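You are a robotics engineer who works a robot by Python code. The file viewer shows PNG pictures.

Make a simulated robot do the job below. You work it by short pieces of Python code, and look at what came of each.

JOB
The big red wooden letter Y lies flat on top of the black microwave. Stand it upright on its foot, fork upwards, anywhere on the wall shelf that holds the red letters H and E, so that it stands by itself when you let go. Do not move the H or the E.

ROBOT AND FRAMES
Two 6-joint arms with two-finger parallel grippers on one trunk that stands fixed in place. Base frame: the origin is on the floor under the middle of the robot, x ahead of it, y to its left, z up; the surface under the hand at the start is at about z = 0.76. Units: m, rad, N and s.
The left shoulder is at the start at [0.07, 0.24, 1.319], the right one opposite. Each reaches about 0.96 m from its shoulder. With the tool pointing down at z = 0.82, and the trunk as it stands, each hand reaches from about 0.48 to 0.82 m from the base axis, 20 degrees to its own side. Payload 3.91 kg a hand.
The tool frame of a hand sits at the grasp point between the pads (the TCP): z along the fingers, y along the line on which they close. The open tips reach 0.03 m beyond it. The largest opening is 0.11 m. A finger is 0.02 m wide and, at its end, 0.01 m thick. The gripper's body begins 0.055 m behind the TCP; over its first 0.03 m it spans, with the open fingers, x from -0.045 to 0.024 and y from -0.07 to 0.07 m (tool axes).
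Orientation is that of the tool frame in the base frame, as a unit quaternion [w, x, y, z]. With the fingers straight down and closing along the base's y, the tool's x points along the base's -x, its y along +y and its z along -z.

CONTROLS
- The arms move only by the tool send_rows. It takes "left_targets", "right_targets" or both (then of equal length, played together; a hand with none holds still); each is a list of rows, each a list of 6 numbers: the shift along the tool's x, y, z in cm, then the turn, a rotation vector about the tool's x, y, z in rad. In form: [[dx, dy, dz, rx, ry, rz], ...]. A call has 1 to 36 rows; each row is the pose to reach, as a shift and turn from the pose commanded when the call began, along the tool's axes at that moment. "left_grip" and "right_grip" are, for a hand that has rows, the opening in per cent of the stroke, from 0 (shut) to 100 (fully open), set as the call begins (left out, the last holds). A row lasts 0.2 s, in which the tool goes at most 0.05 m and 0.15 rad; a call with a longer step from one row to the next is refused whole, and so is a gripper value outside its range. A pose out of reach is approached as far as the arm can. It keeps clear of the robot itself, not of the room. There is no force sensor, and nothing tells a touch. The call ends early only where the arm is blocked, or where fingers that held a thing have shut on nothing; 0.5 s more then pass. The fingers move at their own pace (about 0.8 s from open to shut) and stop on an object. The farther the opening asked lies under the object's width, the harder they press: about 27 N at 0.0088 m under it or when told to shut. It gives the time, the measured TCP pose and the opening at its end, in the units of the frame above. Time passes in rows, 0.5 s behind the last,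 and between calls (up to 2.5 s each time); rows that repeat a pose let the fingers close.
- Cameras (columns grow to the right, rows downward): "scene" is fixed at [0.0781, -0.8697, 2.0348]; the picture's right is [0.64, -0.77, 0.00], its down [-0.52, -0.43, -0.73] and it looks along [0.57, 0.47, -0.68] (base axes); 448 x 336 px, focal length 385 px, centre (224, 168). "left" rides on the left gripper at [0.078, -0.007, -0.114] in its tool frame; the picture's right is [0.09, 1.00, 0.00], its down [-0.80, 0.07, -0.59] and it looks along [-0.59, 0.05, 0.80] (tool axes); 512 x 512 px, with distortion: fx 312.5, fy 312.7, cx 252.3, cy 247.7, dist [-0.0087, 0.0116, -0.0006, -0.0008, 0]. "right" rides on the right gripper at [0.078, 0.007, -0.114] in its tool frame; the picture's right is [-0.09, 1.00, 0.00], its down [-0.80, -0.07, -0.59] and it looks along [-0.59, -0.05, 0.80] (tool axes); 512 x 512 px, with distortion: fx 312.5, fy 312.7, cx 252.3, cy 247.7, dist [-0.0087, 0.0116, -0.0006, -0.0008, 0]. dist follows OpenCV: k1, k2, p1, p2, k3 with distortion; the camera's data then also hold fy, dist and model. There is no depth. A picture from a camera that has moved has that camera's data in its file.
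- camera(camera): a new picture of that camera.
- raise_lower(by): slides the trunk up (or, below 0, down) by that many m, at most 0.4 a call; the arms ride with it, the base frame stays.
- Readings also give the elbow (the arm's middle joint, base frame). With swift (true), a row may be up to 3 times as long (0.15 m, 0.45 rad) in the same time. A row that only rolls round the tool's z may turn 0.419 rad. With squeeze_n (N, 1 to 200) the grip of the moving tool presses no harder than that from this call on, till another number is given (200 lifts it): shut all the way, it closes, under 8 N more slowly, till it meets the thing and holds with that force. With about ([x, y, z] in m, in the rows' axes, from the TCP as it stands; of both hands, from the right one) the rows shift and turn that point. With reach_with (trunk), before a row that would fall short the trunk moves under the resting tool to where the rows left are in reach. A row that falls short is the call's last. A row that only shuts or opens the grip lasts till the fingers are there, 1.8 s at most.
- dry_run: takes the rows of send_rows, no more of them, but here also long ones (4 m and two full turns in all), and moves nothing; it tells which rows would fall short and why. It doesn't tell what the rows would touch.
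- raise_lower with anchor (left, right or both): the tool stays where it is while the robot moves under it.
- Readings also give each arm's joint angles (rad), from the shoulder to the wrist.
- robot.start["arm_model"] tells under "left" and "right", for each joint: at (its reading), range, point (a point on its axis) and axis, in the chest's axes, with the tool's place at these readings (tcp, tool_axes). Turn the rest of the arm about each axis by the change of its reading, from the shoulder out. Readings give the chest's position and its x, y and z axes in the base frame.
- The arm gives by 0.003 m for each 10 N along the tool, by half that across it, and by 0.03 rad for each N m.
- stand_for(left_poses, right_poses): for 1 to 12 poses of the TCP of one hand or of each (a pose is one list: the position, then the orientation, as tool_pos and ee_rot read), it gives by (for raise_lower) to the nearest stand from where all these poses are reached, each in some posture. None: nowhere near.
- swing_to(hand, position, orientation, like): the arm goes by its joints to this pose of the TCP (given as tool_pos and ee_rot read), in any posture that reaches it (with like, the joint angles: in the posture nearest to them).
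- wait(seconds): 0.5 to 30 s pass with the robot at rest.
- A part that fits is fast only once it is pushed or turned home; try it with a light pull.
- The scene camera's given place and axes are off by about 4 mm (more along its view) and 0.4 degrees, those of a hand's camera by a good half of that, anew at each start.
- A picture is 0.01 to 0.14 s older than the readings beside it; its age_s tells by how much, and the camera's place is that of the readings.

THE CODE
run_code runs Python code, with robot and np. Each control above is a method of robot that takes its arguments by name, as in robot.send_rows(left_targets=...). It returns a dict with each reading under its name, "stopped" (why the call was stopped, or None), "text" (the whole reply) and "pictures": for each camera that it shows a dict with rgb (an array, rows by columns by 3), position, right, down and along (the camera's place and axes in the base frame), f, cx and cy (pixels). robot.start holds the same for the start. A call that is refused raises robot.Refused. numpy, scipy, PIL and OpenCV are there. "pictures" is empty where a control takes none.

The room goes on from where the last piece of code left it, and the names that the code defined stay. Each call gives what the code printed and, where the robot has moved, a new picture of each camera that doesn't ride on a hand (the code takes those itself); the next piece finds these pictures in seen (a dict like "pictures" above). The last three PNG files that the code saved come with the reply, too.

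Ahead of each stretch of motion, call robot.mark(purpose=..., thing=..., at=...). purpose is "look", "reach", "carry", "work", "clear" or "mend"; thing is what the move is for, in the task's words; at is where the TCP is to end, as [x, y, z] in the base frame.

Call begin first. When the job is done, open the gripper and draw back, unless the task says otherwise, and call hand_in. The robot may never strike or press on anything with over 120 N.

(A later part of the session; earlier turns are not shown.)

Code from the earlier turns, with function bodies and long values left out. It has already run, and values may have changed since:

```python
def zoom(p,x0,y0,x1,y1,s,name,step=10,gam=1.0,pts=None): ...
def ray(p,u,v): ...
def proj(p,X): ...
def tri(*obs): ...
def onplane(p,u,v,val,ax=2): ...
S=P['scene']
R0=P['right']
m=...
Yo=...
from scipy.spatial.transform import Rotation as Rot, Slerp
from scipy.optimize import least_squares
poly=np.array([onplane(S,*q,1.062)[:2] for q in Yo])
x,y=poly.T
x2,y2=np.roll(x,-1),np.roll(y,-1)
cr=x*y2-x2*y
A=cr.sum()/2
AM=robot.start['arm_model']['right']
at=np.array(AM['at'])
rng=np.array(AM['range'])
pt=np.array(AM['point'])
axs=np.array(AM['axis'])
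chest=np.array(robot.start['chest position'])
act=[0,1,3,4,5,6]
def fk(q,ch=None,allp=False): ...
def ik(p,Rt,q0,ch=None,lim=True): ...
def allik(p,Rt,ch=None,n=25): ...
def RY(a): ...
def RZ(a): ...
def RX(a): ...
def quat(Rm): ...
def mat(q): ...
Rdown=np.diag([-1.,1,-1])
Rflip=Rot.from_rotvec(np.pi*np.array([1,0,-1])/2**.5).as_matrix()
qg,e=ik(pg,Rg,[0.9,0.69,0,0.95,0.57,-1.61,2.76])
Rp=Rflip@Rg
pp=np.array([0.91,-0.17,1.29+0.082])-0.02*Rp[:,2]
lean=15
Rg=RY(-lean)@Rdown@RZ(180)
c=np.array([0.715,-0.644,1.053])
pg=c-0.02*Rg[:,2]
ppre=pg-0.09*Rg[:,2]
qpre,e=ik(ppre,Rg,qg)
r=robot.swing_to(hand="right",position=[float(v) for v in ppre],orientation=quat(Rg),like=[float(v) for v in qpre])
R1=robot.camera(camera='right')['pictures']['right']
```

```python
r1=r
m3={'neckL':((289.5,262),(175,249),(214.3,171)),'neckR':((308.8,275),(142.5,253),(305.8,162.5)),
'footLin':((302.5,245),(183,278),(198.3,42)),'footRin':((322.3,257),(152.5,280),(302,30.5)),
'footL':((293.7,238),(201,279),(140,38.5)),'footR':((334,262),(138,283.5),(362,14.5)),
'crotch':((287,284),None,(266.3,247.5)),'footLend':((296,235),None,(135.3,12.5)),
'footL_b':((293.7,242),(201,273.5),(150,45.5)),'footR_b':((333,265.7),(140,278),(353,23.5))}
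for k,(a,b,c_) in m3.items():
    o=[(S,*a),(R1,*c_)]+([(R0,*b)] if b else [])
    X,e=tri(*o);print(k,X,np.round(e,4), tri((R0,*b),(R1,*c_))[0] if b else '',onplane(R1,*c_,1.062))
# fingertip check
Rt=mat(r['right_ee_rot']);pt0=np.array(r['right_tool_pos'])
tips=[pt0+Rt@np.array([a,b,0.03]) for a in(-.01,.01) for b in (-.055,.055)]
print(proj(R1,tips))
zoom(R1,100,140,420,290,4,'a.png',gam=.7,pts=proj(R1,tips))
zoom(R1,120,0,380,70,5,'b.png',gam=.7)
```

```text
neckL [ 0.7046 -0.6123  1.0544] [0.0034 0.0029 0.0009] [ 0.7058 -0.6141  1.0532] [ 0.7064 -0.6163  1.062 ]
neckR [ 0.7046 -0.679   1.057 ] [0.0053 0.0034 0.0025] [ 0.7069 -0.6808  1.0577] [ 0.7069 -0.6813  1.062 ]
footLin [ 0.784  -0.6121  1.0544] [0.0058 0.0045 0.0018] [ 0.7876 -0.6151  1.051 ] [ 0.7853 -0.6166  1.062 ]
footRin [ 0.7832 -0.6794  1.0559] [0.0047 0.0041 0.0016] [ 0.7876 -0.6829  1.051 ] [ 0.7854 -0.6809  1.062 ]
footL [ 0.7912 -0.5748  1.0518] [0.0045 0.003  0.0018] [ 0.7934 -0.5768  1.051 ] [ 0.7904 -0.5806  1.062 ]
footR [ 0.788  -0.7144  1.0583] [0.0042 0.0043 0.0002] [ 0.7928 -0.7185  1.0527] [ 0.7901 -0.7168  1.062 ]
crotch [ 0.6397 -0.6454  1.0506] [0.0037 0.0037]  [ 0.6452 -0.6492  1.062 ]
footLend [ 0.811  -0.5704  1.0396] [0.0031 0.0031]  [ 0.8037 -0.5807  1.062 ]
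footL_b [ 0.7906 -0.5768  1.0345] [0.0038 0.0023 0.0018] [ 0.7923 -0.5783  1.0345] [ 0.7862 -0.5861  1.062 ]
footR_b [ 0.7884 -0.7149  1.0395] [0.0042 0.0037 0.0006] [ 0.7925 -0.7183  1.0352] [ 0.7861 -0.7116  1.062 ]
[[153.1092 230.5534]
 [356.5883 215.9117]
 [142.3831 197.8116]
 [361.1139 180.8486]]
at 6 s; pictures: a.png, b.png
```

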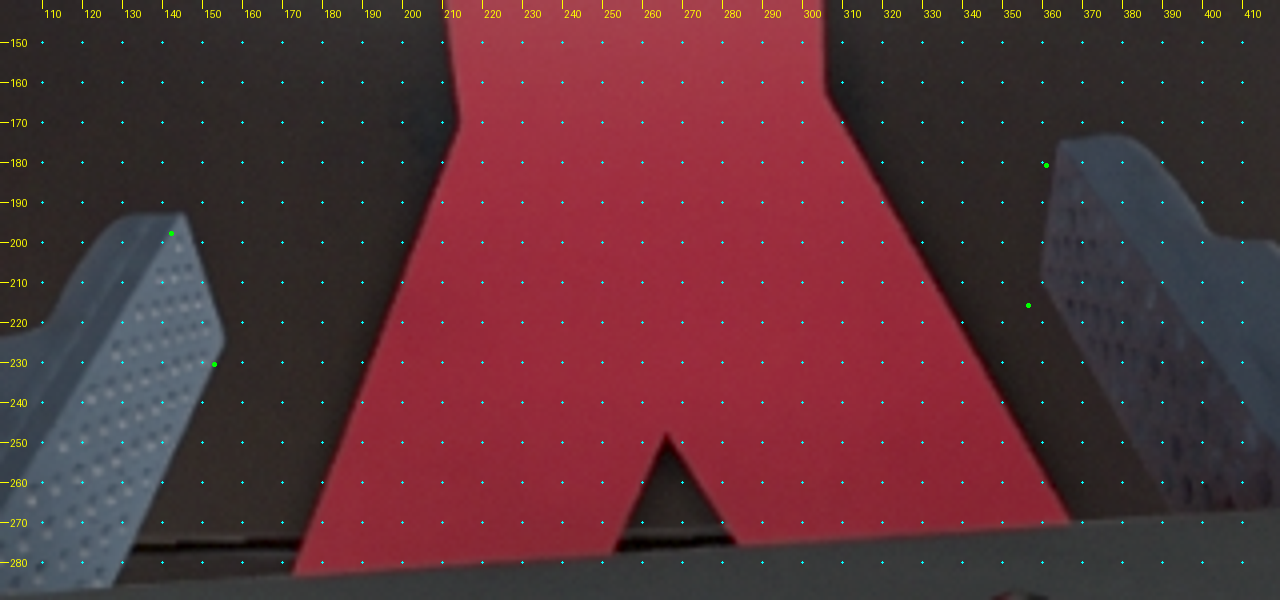

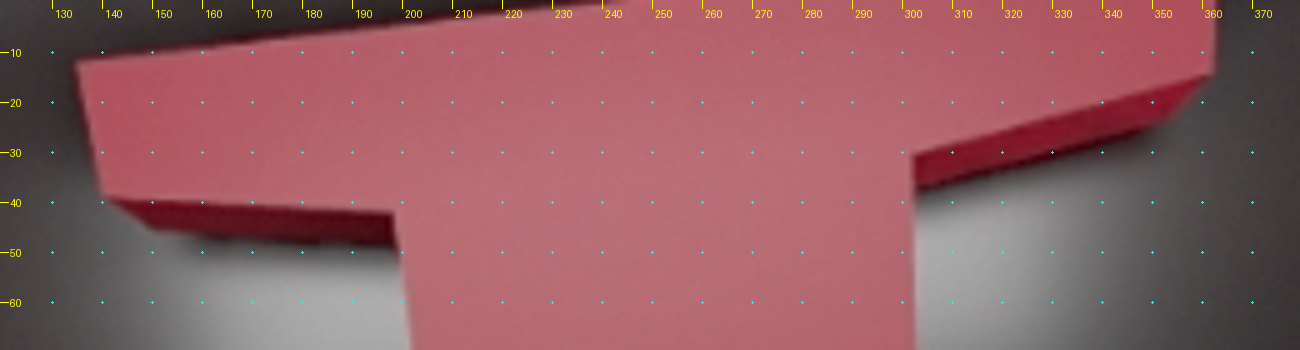

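```python
def tp(r): return np.array(r['right_tool_pos']),mat(r['right_ee_rot'])
def adj(p,d):
    q=dict(p);B=np.stack([p['right'],p['down'],p['along']],1)
    q['position']=p['position']+B@d[:3]
    B2=B@Rot.from_rotvec(d[3:]).as_matrix()
    q['right'],q['down'],q['along']=B2.T
    return q
cams={'S':S,'R0':R0,'R1':R1}
obs={}
for k,(a,b) in m.items(): obs[k]={'S':a,'R0':b}
for k,(a,b,c_) in m3.items():
    obs[k]={'S':a,'R1':c_}
    if b: obs[k]['R0']=b
obs['neckL']['R1']=(214.2,170.5);obs['neckR']['R1']=(305.6,162);obs['footLend']['R1']=(134.8,11.8);obs['footRin']['R1']=(302,30.3)
obs['mw door gap']['R1']=(49,274)
obs['mw door gap']['R0']=(253.5,200)
top=['Lout','Lin','Rin','Rout','neckL','neckR','footLin','footRin','footL','footR','crotch','footLend']
bot=['Lout_b','Lin_b','Rin_b','Rout_b','footL_b','footR_b']
keys=[k for k in obs if k not in('mw corner','mw door gap')]
tipobs=np.array([[155.5,224.5],[359.3,210],[145.5,192.5],[364,175]])
def ba(tipsig=0.0015,ret=False):
    X0=np.array([tri(*[(cams[c],*uv) for c,uv in obs[k].items()])[0] for k in keys])
    def f(z):
        ds,dh=z[:6],z[6:12];zt,zb,dz=z[12:15];X=z[15:].reshape(-1,3)
        cc={c:adj(p,ds if c=='S' else dh) for c,p in cams.items()}
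        res=[ds/np.array([.003,.003,.006,.005,.005,.005]),dh/np.array([.002,.002,.003,.003,.003,.003]),[dz/tipsig]]
        for k,x in zip(keys,X):
            for c,uv in obs[k].items(): res.append((proj(cc[c],x)[0]-uv)/0.6)
            if k in top: res.append([(x[2]-zt)/0.0003])
            if k in bot: res.append([(x[2]-zb)/0.0003]); res.append((x[:2]-X[keys.index(k[:-2])][:2])/0.0003)
        res.append(((proj(cc['R1'],np.array(tips)+Rt[:,2]*dz)-tipobs)/1.0).ravel())
        return np.concatenate(res)
    s=least_squares(f,np.r_[np.zeros(12),1.056,1.037,0,X0.ravel()],x_scale=1e-3)
    cov=np.linalg.inv(s.jac.T@s.jac)
    print('cost',2*s.cost,len(s.fun)-len(s.x));print(s.x[:6],s.x[6:12],s.x[12:15],np.sqrt(np.diag(cov))[12:15])
    return s.x
for ts in (0.0003,0.003):
    z=ba(ts)
    for k,x in zip(keys,z[15:].reshape(-1,3)):
        if k in top or 'cloth' in k: print('  ',k,x)
```

```text
cost 37.11741806962043 72
[ 0.0031 -0.0011  0.0002  0.0012  0.0029 -0.0002] [-0.0014  0.003  -0.0002  0.0007 -0.0006  0.0017] [1.0605 1.0419 0.0001] [0.0016 0.0017 0.0003]
   Lout [ 0.5582 -0.5336  1.0605]
   Lin [ 0.5588 -0.6258  1.0605]
   Rin [ 0.559  -0.6685  1.0606]
   Rout [ 0.5582 -0.7607  1.0605]
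   neckL [ 0.7041 -0.6141  1.0605]
   footLin [ 0.7835 -0.6146  1.0605]
   footRin [ 0.7836 -0.68    1.0605]
   neckR [ 0.7047 -0.6799  1.0606]
   cloth1 [ 0.4244 -0.0858  0.7498]
   cloth2 [ 0.4374 -0.411   0.758 ]
   footL [ 0.7888 -0.5782  1.0605]
   footR [ 0.7884 -0.716   1.0605]
   crotch [ 0.6415 -0.6474  1.0605]
   footLend [ 0.8027 -0.5781  1.0605]
cost 35.60222347057311 72
[ 0.003  -0.0008  0.0008  0.0004  0.003  -0.0004] [-0.0014  0.0017  0.0015  0.0004 -0.0002  0.0015] [1.058  1.0394 0.0023] [0.0025 0.0027 0.0018]
   Lout [ 0.5585 -0.5336  1.058 ]
   Lin [ 0.5591 -0.6258  1.0581]
   Rin [ 0.5594 -0.6685  1.0581]
   Rout [ 0.5586 -0.7609  1.058 ]
   neckL [ 0.7046 -0.6141  1.058 ]
   footLin [ 0.7841 -0.6146  1.058 ]
   footRin [ 0.7842 -0.68    1.058 ]
   neckR [ 0.7052 -0.68    1.0581]
   cloth1 [ 0.4247 -0.0849  0.746 ]
   cloth2 [ 0.4376 -0.4108  0.7546]
   footL [ 0.7894 -0.5781  1.058 ]
   footR [ 0.7891 -0.7161  1.0581]
   crotch [ 0.6419 -0.6474  1.058 ]
   footLend [ 0.8033 -0.578   1.058 ]
at 6 s; pictures: none, as the robot has not moved
```

```python
z=ba(0.001);dS,dH=z[:6].copy(),z[6:12].copy()
cmd=[ppre.copy(),Rg.copy()]
def torows(poses):
    p0,R0_=cmd
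    return [[*map(float,100*R0_.T@(p-p0)),*map(float,Rot.from_matrix(R0_.T@Rm).as_rotvec())] for p,Rm in poses]
def line(p,Rm,n):
    p0,R0_=cmd;rv=Rot.from_matrix(R0_.T@Rm).as_rotvec()
    ss=[(1-np.cos(np.pi*(i+1)/n))/2 for i in range(n)]
    return [(p0+(p-p0)*s,R0_@Rot.from_rotvec(rv*s).as_matrix()) for s in ss]
def go(poses,**kw):
    r=robot.send_rows(right_targets=torows(poses),**kw)
    cmd[0],cmd[1]=poses[-1][0].copy(),poses[-1][1].copy()
    p,Rm=tp(r)
    print('stopped',r['stopped'],'t',r['t'],'pos',p,'err',p-cmd[0],'roterr',Rot.from_matrix(Rm@cmd[1].T).as_rotvec(),'open',r['right_opening'],'q',r['right_joint angles'],'chest',r['chest position'])
    return r
pg=np.array([0.714,-0.6472,1.0752])
r2=go(line(pg,Rg,7),right_grip=82)
print(r2['text'])
R2=robot.camera(camera='right')['pictures']['right']
zoom(R2,0,0,512,512,2,'a.png',step=50,gam=.7)
```

```text
cost 36.76890808046222 72
[ 0.003  -0.001   0.0003  0.001   0.003  -0.0002] [-0.0014  0.0027  0.0002  0.0006 -0.0005  0.0017] [1.06   1.0413 0.0006] [0.0018 0.002  0.0009]
stopped None t 7.5 pos [ 0.7139 -0.6479  1.0762] err [-0.0001 -0.0007  0.001 ] roterr [ 0.0045  0.0009 -0.0034] open 0.0898 q [0.998, 0.656, 0.0, 0.836, 0.475, -1.676, 2.721] chest [0.0022, -0.0014, 1.317]
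t: 7.5
left_tool_pos: [0.0818, 0.3113, 0.4422]
left_ee_rot: [0.049, 0.013, 0.998, 0.039]
left_opening: 0.1101
left_joint angles: [-0.496, 0.094, 0.0, 1.037, 0.009, -0.443, 0.014]
left_elbow: [-0.1075, 0.2804, 0.9484]
right_tool_pos: [0.7139, -0.6479, 1.0762]
right_ee_rot: [-0.002, 0.991, -0.002, 0.13]
right_opening: 0.0898
right_joint angles: [0.998, 0.656, 0.0, 0.836, 0.475, -1.676, 2.721]
right_elbow: [0.3542, -0.49, 1.1614]
right joints allow a turn about the tool's z of: [0.175, -5.585]
trunk travel left (down, up): [-0.814, 0.126]
chest position: [0.0022, -0.0014, 1.317]
chest axes: [[1.0, 0.0, -0.0018], [0.0, 1.0, 0.0011], [0.0018, -0.0011, 1.0]]
at 7 s; pictures: scene, a.png
```

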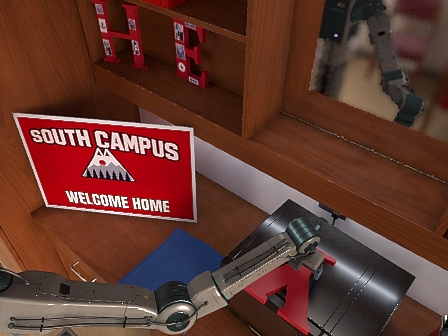

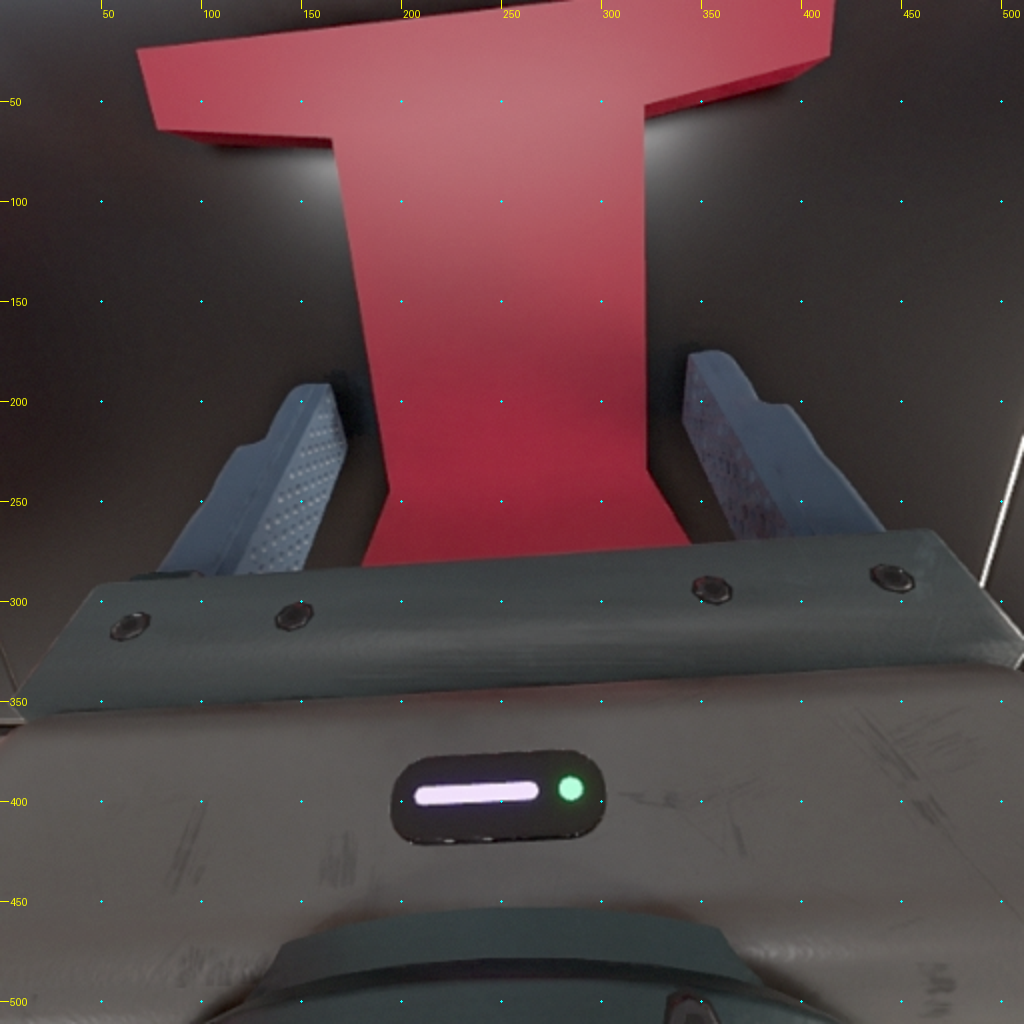

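```python
cams['R2']=R2
for k,uv in dict(neckL=(194,245),neckR=(322.5,233),footLin=(165.5,69),footRin=(321.5,52),footL=(78.5,64.3),footR=(414.5,27),footLend=(68,24.5)).items():
    print(k,proj(adj(R2,dH),z[15:].reshape(-1,3)[keys.index(k)]),uv)
    obs[k]['R2']=uv
z=ba(0.001);dS,dH=z[:6].copy(),z[6:12].copy()
YP=dict(zip(keys,z[15:].reshape(-1,3)))
for k in top: print(k,YP[k])
zoom(R2,130,150,400,290,4,'a.png',gam=.5)
```

```text
neckL [[192.9821 243.2616]] (194, 245)
neckR [[323.1396 232.5813]] (322.5, 233)
footLin [[164.0062  65.7837]] (165.5, 69)
footRin [[321.9743  48.4732]] (321.5, 52)
footL [[75.9616 60.2733]] (78.5, 64.3)
footR [[414.6218  23.7831]] (414.5, 27)
footLend [[65.0165 20.0414]] (68, 24.5)
cost 87.77909357853707 86
[ 0.0025 -0.001   0.003   0.0016  0.0048  0.0027] [-0.0017  0.0014 -0.0009 -0.0049 -0.0002  0.0067] [1.0612 1.0434 0.001 ] [0.0012 0.0014 0.0009]
Lout [ 0.5589 -0.5332  1.0612]
Lin [ 0.5591 -0.6252  1.0612]
Rin [ 0.5591 -0.6678  1.0612]
Rout [ 0.558  -0.7598  1.0612]
neckL [ 0.7045 -0.6144  1.0612]
neckR [ 0.7052 -0.6797  1.0612]
footLin [ 0.7834 -0.6154  1.0612]
footRin [ 0.7832 -0.68    1.0612]
footL [ 0.7886 -0.5794  1.0611]
footR [ 0.788  -0.7161  1.0612]
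crotch [ 0.6419 -0.6472  1.0612]
footLend [ 0.8023 -0.5795  1.0611]
at 7 s; pictures: a.png
```

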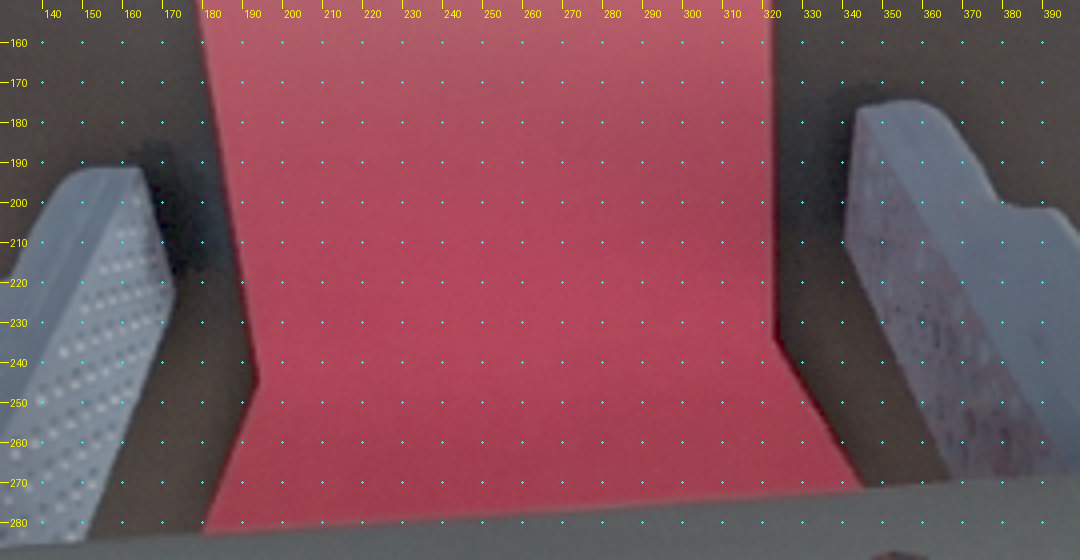

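```python
r3=go([(cmd[0],cmd[1])],right_grip=0)
R3=robot.camera(camera='right')['pictures']['right']
zoom(R3,0,0,512,512,2,'a.png',step=50,gam=.7)
```

```text
stopped None t 8.7 pos [ 0.7143 -0.6477  1.0757] err [ 0.0003 -0.0005  0.0005] roterr [ 0.0005 -0.0011 -0.004 ] open 0.0656 q [0.997, 0.654, 0.0, 0.838, 0.471, -1.672, 2.723] chest [0.002, -0.0012, 1.317]
at 9 s; pictures: scene, a.png
```

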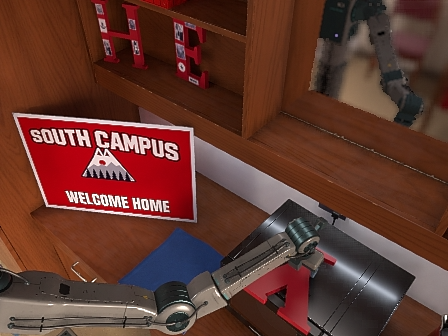

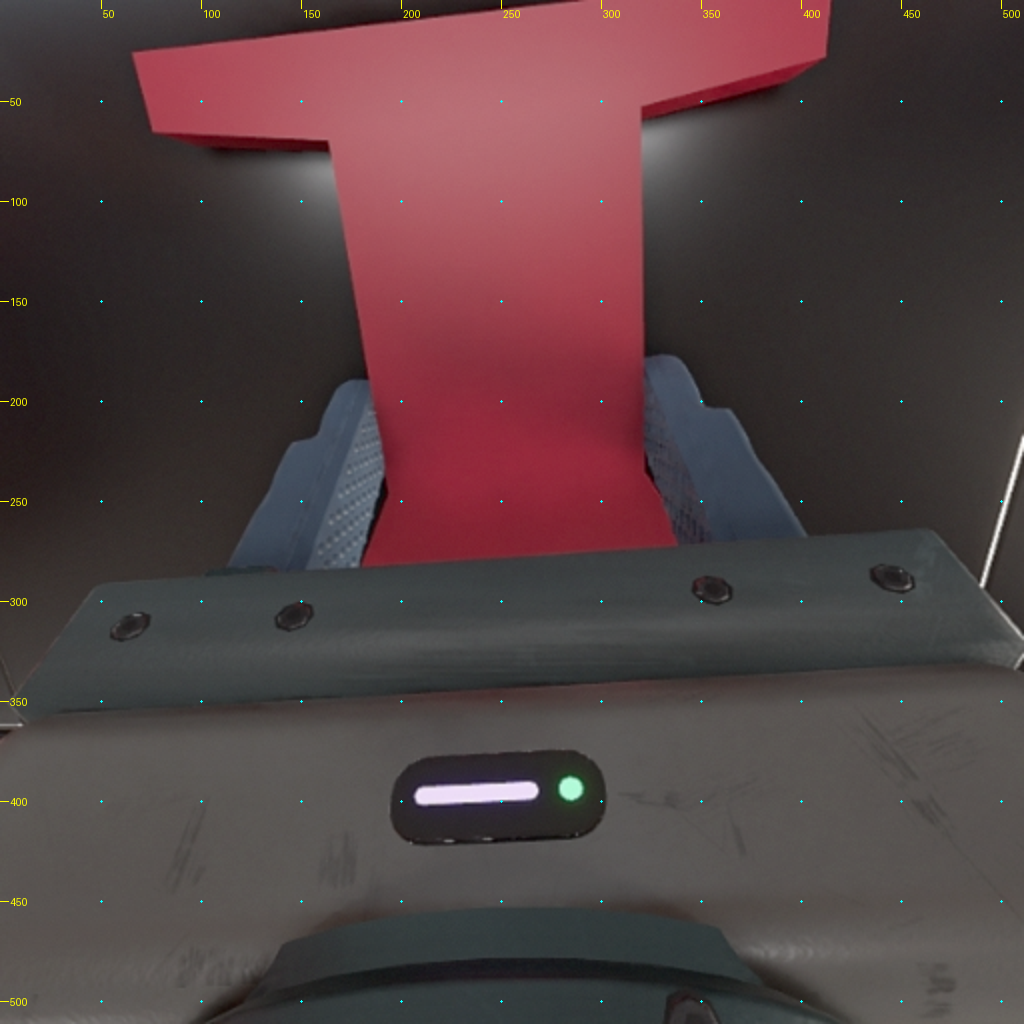

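```python
# letter model: u across (base y at grasp), h from foot, w depth (0 = face toward hand)
half=[(0.069,0),(0.069,0.014),(0.0328,0.019),(0.0328,0.098),(0.102,0.226),(0.1135,0.230),(0.1135,0.244),(0.0213,0.244),(0.0213,0.230),(0.032,0.226)]
outl=half+[(0,0.161)]+[(-u,h) for u,h in half[::-1]]
Yw=np.array([[0.8027-h,-0.6470+u,zz] for zz in (1.0608,1.0422) for u,h in outl])
p3,Rm3=tp(r3);Yt=(Yw-p3)@Rm3
plift=pg+np.array([-0.02,0.005,0.06]);Rlift=RY(-18)@Rdown@RZ(180)
ppl=np.array([0.73,-0.17,1.405])
def carry(n=30):
    out=[]
    for i in range(n):
        t=(i+1)/n
        a=0.2
        s=(t*t/(2*a) if t<a else (t-a/2) if t<1-a else (1-a)-(1-t)**2/(2*a))/(1-a)
        p=plift+(ppl-plift)*s+np.array([-0.05,0,0.04])*np.sin(np.pi*s)
        out.append((p,RY(-(18+57*(1-(1-s)**1.5)))@Rdown@RZ(180-180*s)))
    return out
q=np.array(r3['right_joint angles']);prev=(plift,Rlift)
for i,(p,Rm) in enumerate(carry()):
    q,e=ik(p,Rm,q);W=Yt@Rm.T+p;_,_,ps=fk(q,allp=True)
    seg=np.array([ps[4]+(ps[5]-ps[4])*t for t in np.linspace(0,1,10)])
    print(i,p.round(3),q.round(2),round(e,4),'xmax %.3f zmin %.3f arm %.2f'%(W[:,0].max(),W[:,2].min(),np.linalg.norm(W[:,None]-seg[None],axis=2).min()),'step %.3f %.3f'%(np.linalg.norm(p-prev[0]),Rot.from_matrix(prev[1].T@Rm).magnitude()));prev=(p,Rm)
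robot.mark(purpose="carry",thing="red letter Y",at=[0.89,-0.17,1.38])
r4=go(line(plift,Rlift,6))
R4=robot.camera(camera='right')['pictures']['right']
zoom(R4,0,0,512,512,2,'a.png',step=50,gam=.7)
```

```text
0 [ 0.694 -0.641  1.137] [ 0.98  0.71  0.    1.01  0.55 -1.77  2.77] 0.0 xmax 0.785 zmin 1.094 arm 0.13 step 0.002 0.012
1 [ 0.692 -0.636  1.141] [ 0.96  0.71  0.    1.05  0.57 -1.78  2.76] 0.0 xmax 0.786 zmin 1.094 arm 0.13 step 0.007 0.036
2 [ 0.69  -0.627  1.148] [ 0.94  0.72  0.    1.11  0.6  -1.78  2.74] 0.0 xmax 0.788 zmin 1.095 arm 0.13 step 0.011 0.060
3 [ 0.687 -0.616  1.157] [ 0.91  0.73  0.    1.18  0.64 -1.78  2.71] 0.0 xmax 0.789 zmin 1.097 arm 0.13 step 0.015 0.084
4 [ 0.684 -0.601  1.169] [ 0.88  0.74  0.    1.27  0.67 -1.78  2.66] 0.0 xmax 0.791 zmin 1.098 arm 0.13 step 0.020 0.108
5 [ 0.679 -0.583  1.184] [ 0.85  0.75  0.    1.36  0.71 -1.77  2.6 ] 0.0 xmax 0.791 zmin 1.101 arm 0.12 step 0.024 0.132
6 [ 0.675 -0.564  1.2  ] [ 0.82  0.76  0.    1.45  0.74 -1.76  2.54] 0.0 xmax 0.790 zmin 1.105 arm 0.13 step 0.026 0.143
7 [ 0.671 -0.544  1.216] [ 0.81  0.76  0.    1.54  0.76 -1.75  2.46] 0.0 xmax 0.787 zmin 1.111 arm 0.13 step 0.025 0.142
8 [ 0.668 -0.524  1.231] [ 0.8   0.76  0.    1.61  0.76 -1.74  2.39] 0.0 xmax 0.782 zmin 1.119 arm 0.13 step 0.025 0.142
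9 [ 0.665 -0.504  1.246] [ 0.79  0.75  0.    1.68  0.76 -1.73  2.3 ] 0.0 xmax 0.777 zmin 1.129 arm 0.14 step 0.025 0.141
10 [ 0.663 -0.485  1.26 ] [ 0.8   0.73  0.    1.74  0.74 -1.73  2.21] 0.0 xmax 0.771 zmin 1.142 arm 0.15 step 0.024 0.141
11 [ 0.661 -0.465  1.273] [ 0.8   0.7   0.    1.79  0.71 -1.73  2.11] 0.0 xmax 0.765 zmin 1.158 arm 0.15 step 0.024 0.140
12 [ 0.661 -0.445  1.286] [ 0.81  0.67  0.    1.84  0.67 -1.73  2.  ] 0.0 xmax 0.758 zmin 1.177 arm 0.16 step 0.024 0.140
13 [ 0.661 -0.426  1.299] [ 0.83  0.62  0.    1.88  0.63 -1.74  1.88] 0.0 xmax 0.752 zmin 1.197 arm 0.17 step 0.023 0.139
14 [ 0.662 -0.406  1.31 ] [ 0.84  0.57  0.    1.91  0.58 -1.74  1.76] 0.0 xmax 0.746 zmin 1.220 arm 0.18 step 0.023 0.138
15 [ 0.664 -0.386  1.321] [ 0.86  0.51  0.    1.94  0.52 -1.75  1.62] 0.0 xmax 0.741 zmin 1.224 arm 0.19 step 0.023 0.138
16 [ 0.667 -0.367  1.331] [ 0.88  0.45  0.    1.96  0.45 -1.75  1.48] 0.0 xmax 0.738 zmin 1.228 arm 0.19 step 0.022 0.137
17 [ 0.67  -0.347  1.341] [ 0.89  0.38  0.    1.97  0.38 -1.75  1.33] 0.0 xmax 0.742 zmin 1.232 arm 0.19 step 0.022 0.137
18 [ 0.675 -0.327  1.35 ] [ 0.91  0.31  0.    1.98  0.31 -1.75  1.17] 0.0 xmax 0.745 zmin 1.237 arm 0.20 step 0.022 0.136
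19 [ 0.68  -0.308  1.358] [ 0.92  0.24  0.    1.98  0.24 -1.74  1.01] 0.0 xmax 0.748 zmin 1.242 arm 0.20 step 0.022 0.135
20 [ 0.686 -0.288  1.366] [ 0.93  0.17  0.    1.98  0.17 -1.72  0.85] 0.0 xmax 0.751 zmin 1.249 arm 0.20 step 0.022 0.135
21 [ 0.692 -0.268  1.373] [ 0.94  0.1   0.    1.97  0.1  -1.69  0.69] 0.0 xmax 0.753 zmin 1.257 arm 0.20 step 0.022 0.134
22 [ 0.699 -0.249  1.38 ] [ 0.95  0.03  0.    1.95  0.03 -1.66  0.54] 0.0 xmax 0.754 zmin 1.266 arm 0.20 step 0.022 0.134
23 [ 0.706 -0.229  1.387] [ 0.96 -0.03  0.    1.93 -0.03 -1.63  0.38] 0.0 xmax 0.756 zmin 1.277 arm 0.20 step 0.022 0.133
24 [ 0.713 -0.211  1.392] [ 0.97 -0.09  0.    1.91 -0.09 -1.59  0.24] 0.0 xmax 0.758 zmin 1.288 arm 0.20 step 0.020 0.121
25 [ 0.719 -0.196  1.397] [ 0.98 -0.14  0.    1.88 -0.13 -1.56  0.13] 0.0 xmax 0.759 zmin 1.298 arm 0.20 step 0.017 0.099
26 [ 0.724 -0.185  1.4  ] [ 0.99 -0.17  0.    1.86 -0.16 -1.54  0.05] 0.0 xmax 0.761 zmin 1.306 arm 0.20 step 0.013 0.077
27 [ 0.727 -0.177  1.403] [ 0.99 -0.19  0.    1.85 -0.18 -1.53 -0.01] 0.0 xmax 0.762 zmin 1.312 arm 0.20 step 0.009 0.055
28 [ 0.729 -0.172  1.404] [ 1.   -0.2   0.    1.84 -0.19 -1.52 -0.04] 0.0 xmax 0.763 zmin 1.316 arm 0.20 step 0.006 0.033
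29 [ 0.73  -0.17   1.405] [ 1.   -0.21  0.    1.84 -0.2  -1.52 -0.05] 0.0 xmax 0.764 zmin 1.316 arm 0.20 step 0.002 0.011
stopped None t 11.0 pos [ 0.6933 -0.6422  1.1349] err [-0.0007  0.     -0.0003] roterr [ 0.0017 -0.0033  0.0023] open 0.0656 q [0.969, 0.714, 0.0, 1.028, 0.565, -1.78, 2.786] chest [0.0029, -0.0024, 1.3175]
at 11 s; pictures: scene, a.png
```

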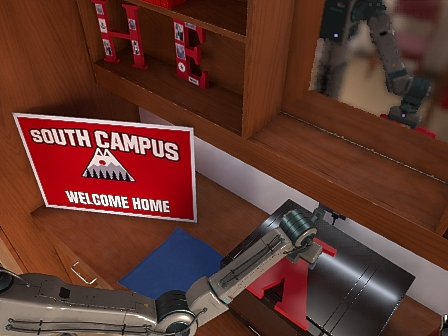

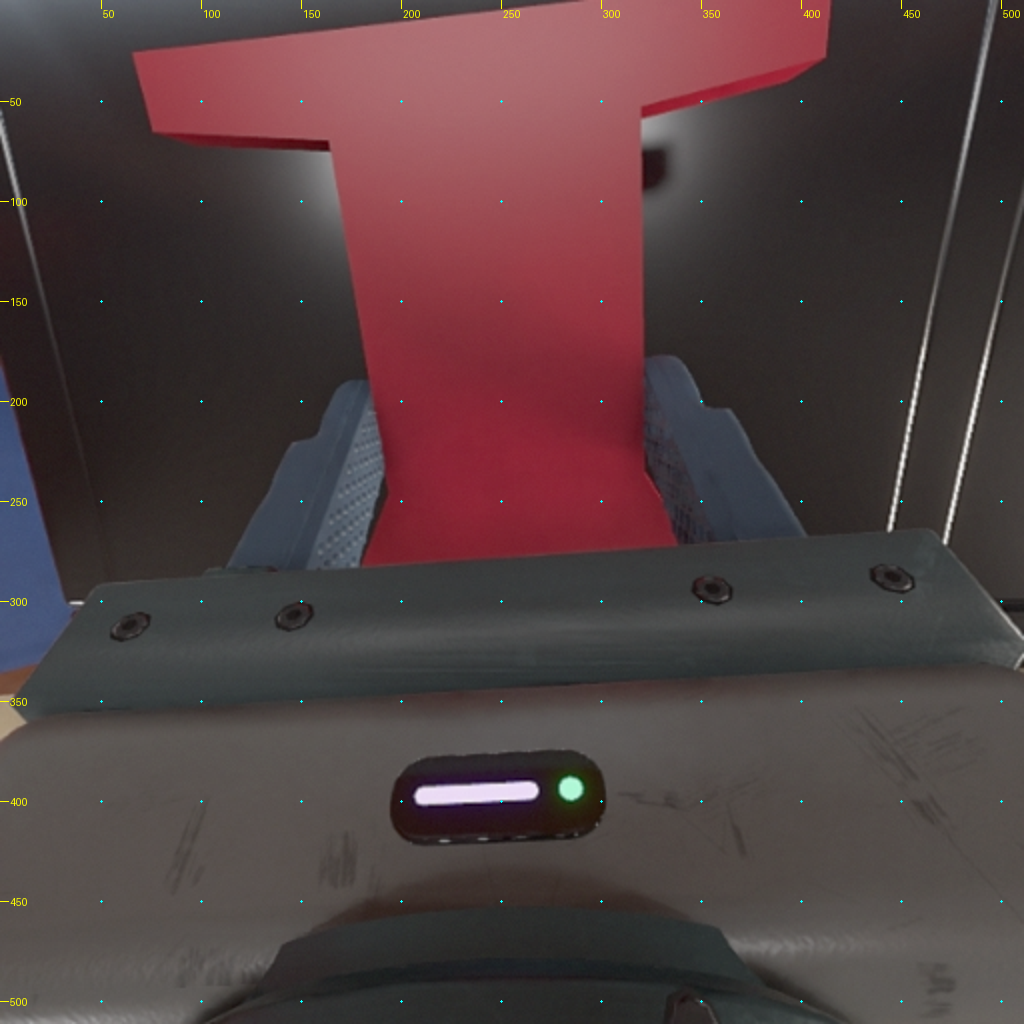

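```python
def torows(poses):
    p0,R0_=cmd;rows=[];last=np.zeros(3)
    for p,Rm in poses:
        rv=Rot.from_matrix(R0_.T@Rm).as_rotvec();n=np.linalg.norm(rv)
        if n>2.5 and rv@last<0: rv=rv/n*(n-2*np.pi)
        last=rv;rows.append([*map(float,100*R0_.T@(p-p0)),*map(float,rv)])
    return rows
poses=carry(32)
d=robot.dry_run(right_targets=torows(poses));print(d['text'],{k:v for k,v in d.items() if k not in ('text','pictures')})
```

```text
every row is in reach {'stopped': None, 'every row is in reach': ''}
at 11 s; pictures: scene
```

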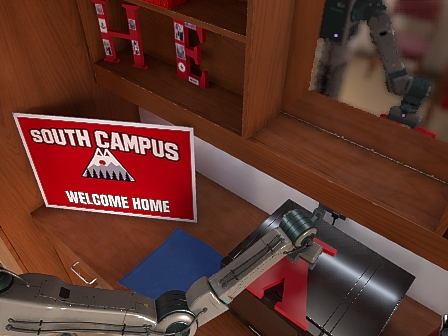

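```python
r5=go(poses)
R5=robot.camera(camera='right')['pictures']['right']
S5=robot.camera(camera='scene')['pictures']['scene']
zoom(R5,0,0,512,512,2,'a.png',step=50,gam=.7)
zoom(S5,0,0,448,336,3,'b.png',step=50,gam=.7)
```

```text
stopped None t 18.5 pos [ 0.7302 -0.1684  1.4056] err [0.0002 0.0016 0.0006] roterr [ 0.0037 -0.0008 -0.0048] open 0.0656 q [0.998, -0.215, 0.0, 1.847, -0.204, -1.529, -0.054] chest [0.0031, 0.0004, 1.3178]
at 19 s; pictures: scene, a.png, b.png
```

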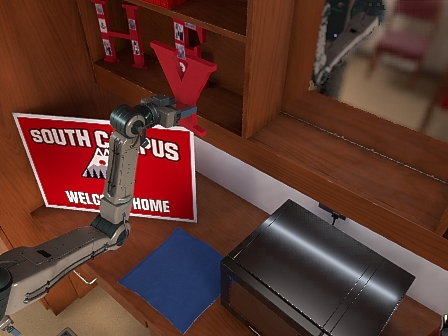

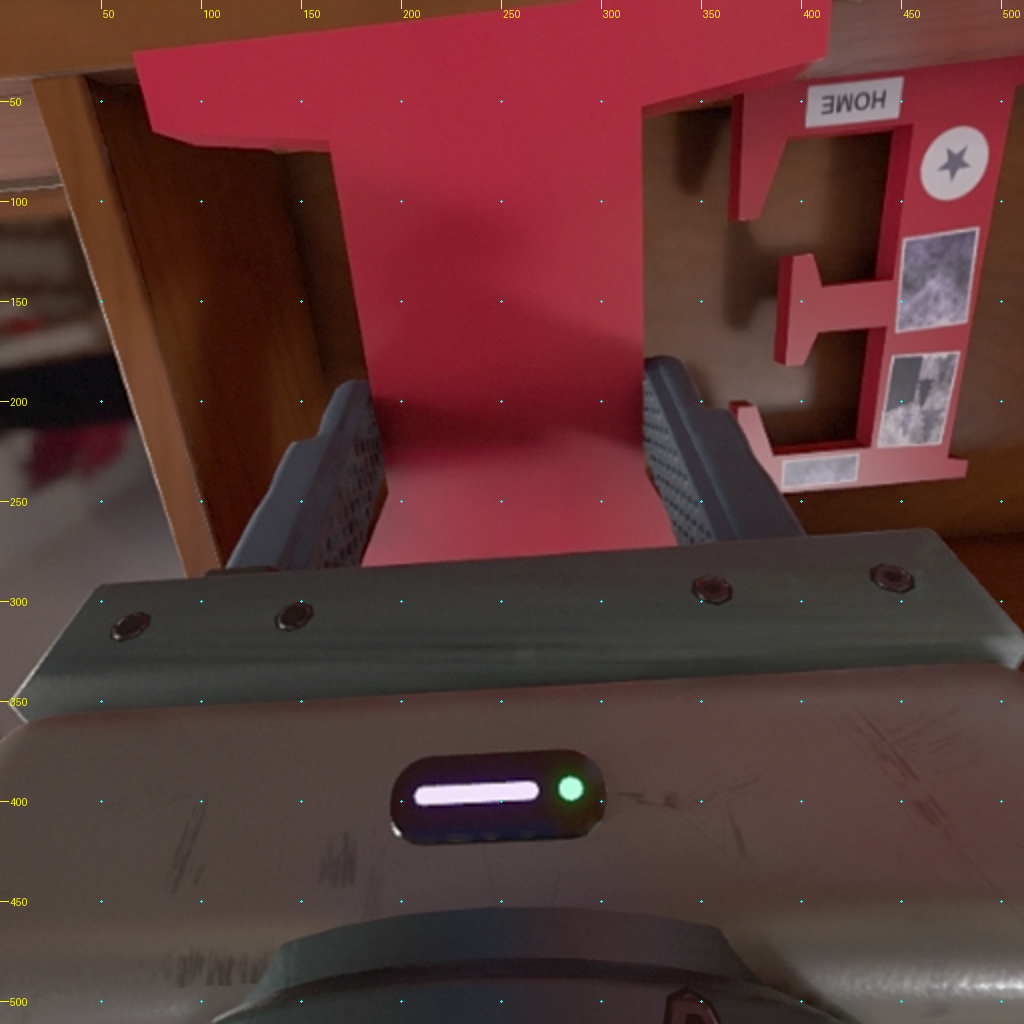

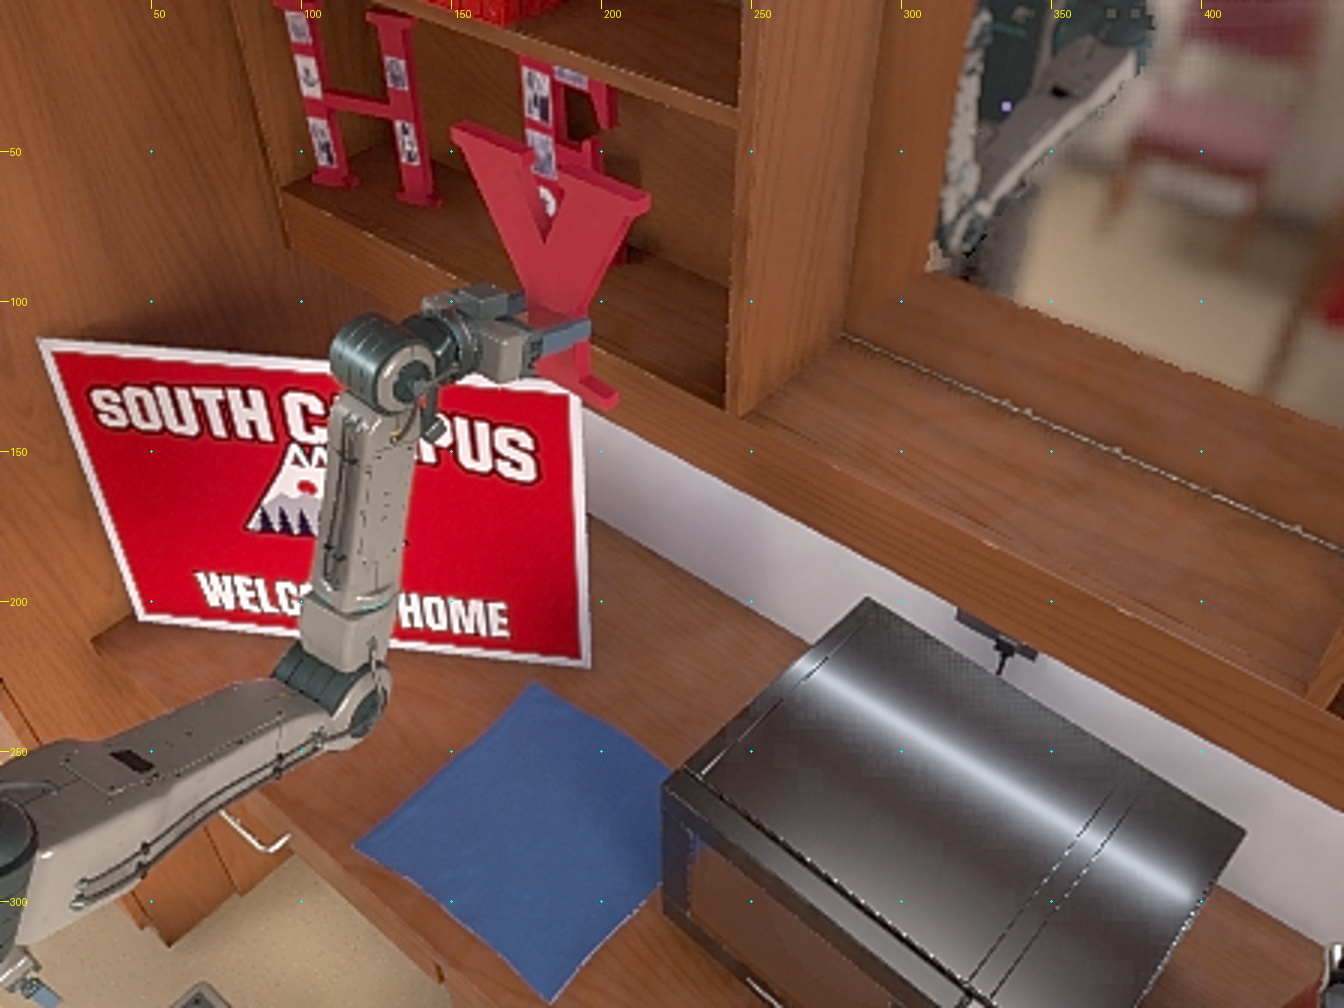

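```python
zoom(R5,0,10,130,120,9,'a.png',gam=.6)
zoom(R5,350,10,512,260,5,'b.png',gam=.7)
zoom(S,165,10,290,150,8,'c.png',gam=.6)
```

```text
at 19 s; pictures: a.png, b.png, c.png
```

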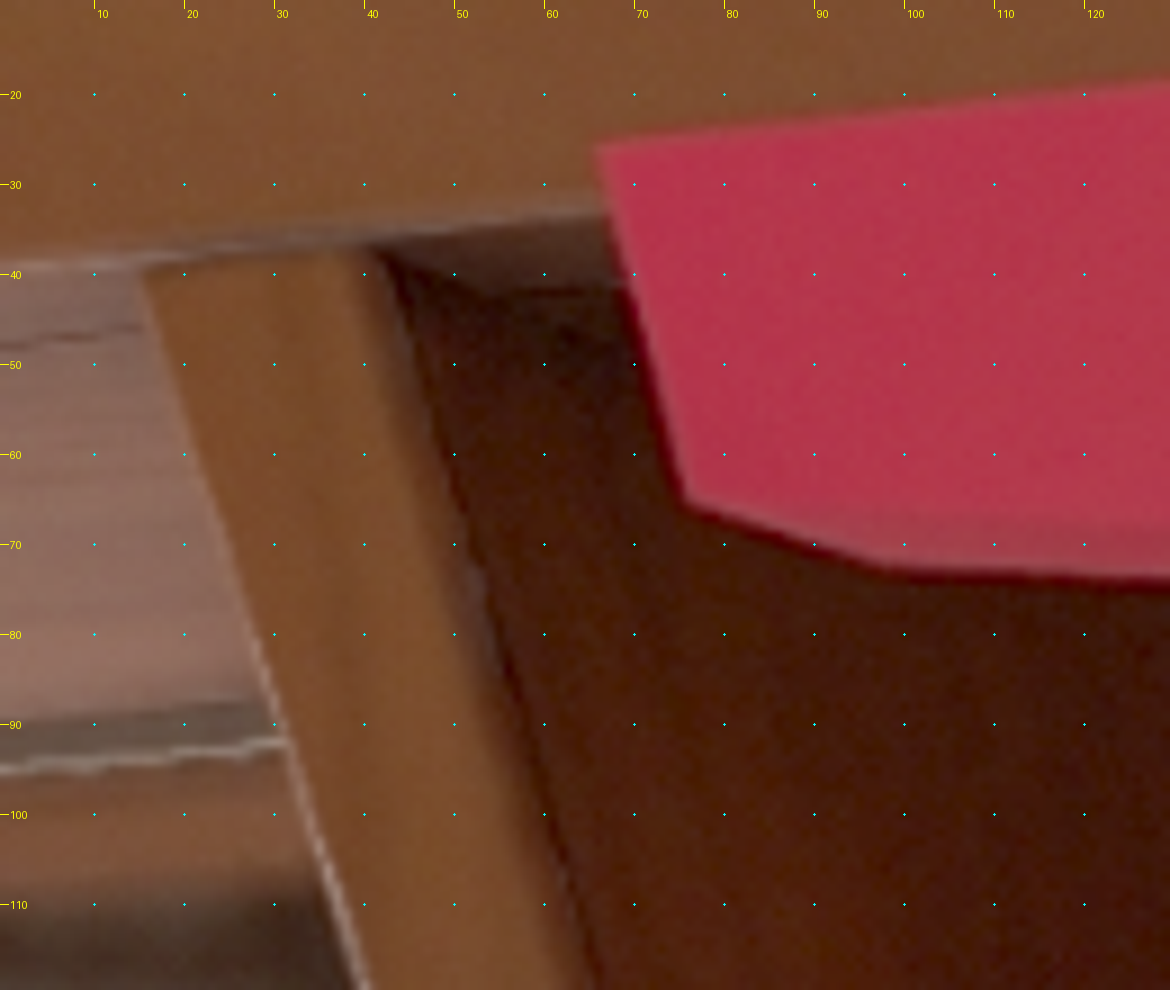

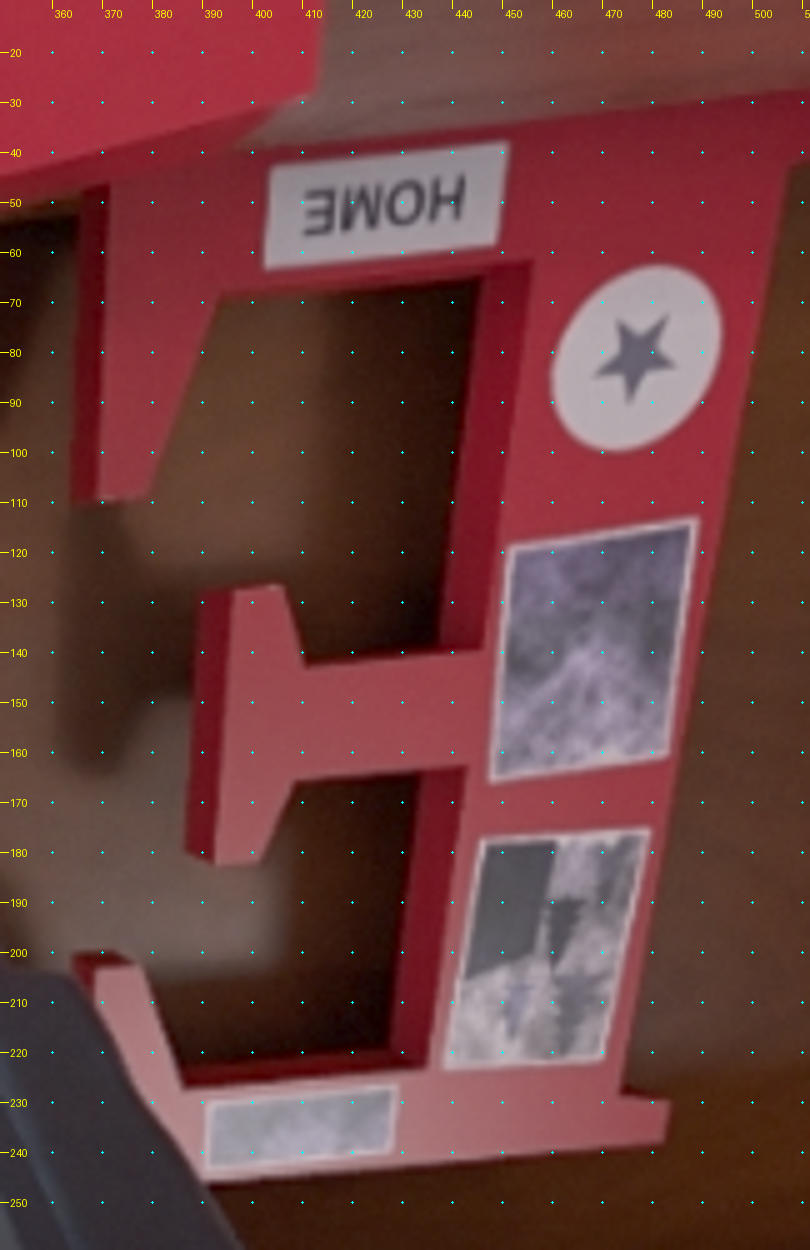

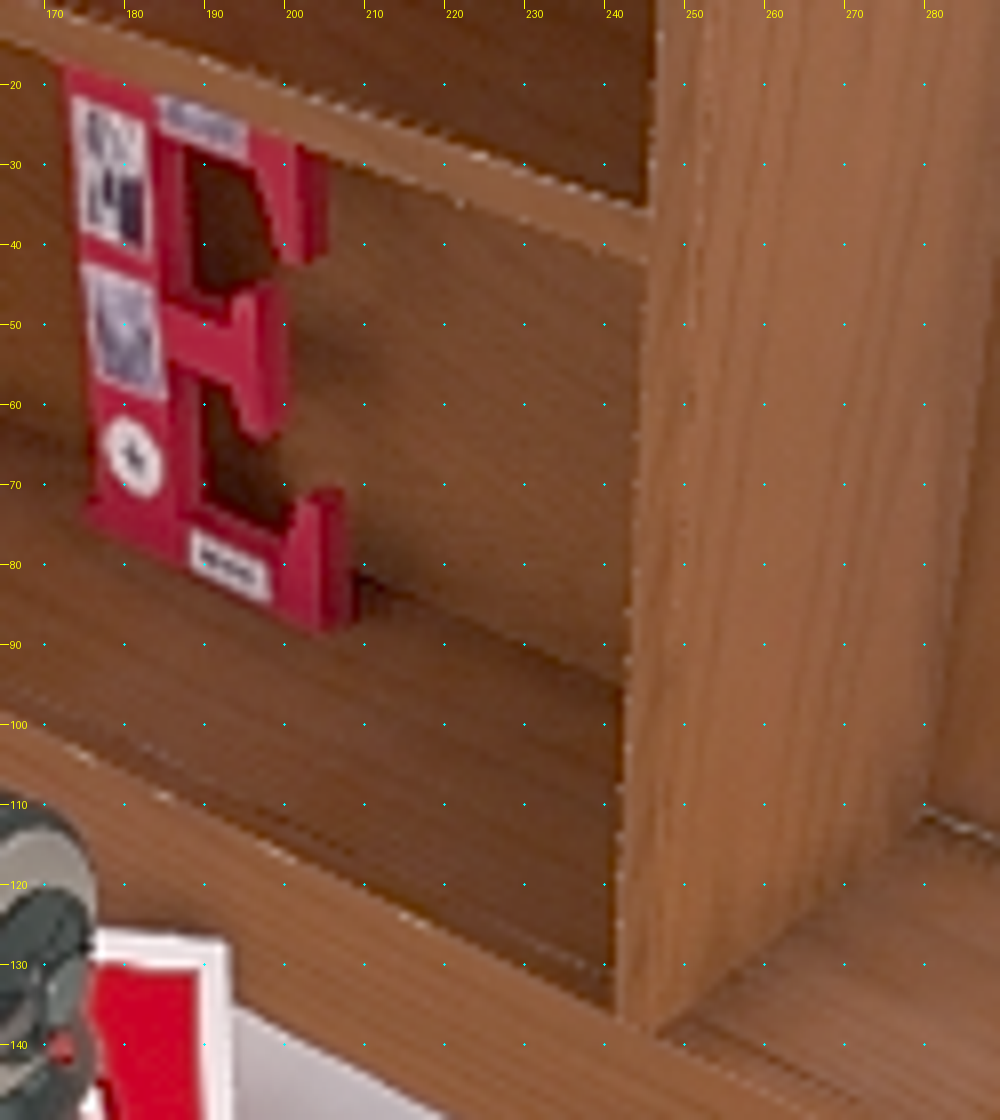

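```python
p5,Rm5=tp(r5);W5=Yt@Rm5.T+p5
zoom(S5,140,30,230,145,10,'a.png',gam=.7,pts=proj(adj(S5,dS),W5))
zoom(S5,140,30,230,145,10,'b.png',gam=.7)
print(W5[[0,6,14,20]],proj(adj(S5,dS),W5[[0,6,14,20]]))
print(proj(adj(R5,dH),W5[[0,1,2,3,17,18,19,20]]))
```

```text
[[ 0.745  -0.2382  1.3172]
 [ 0.7443 -0.2826  1.5613]
 [ 0.7453 -0.0556  1.5612]
 [ 0.7456 -0.1002  1.3172]] [[199.4285 137.1723]
 [208.4293  67.8687]
 [147.2121  42.7815]
 [167.0978 120.076 ]]
[[ 60.0887  24.0645]
 [ 71.4621  65.1144]
 [160.6813  69.3785]
 [192.6005 247.7544]
 [323.9775 236.73  ]
 [321.4947  51.1256]
 [415.3362  25.1153]
 [419.3585 -20.4723]]
at 19 s; pictures: a.png, b.png
```

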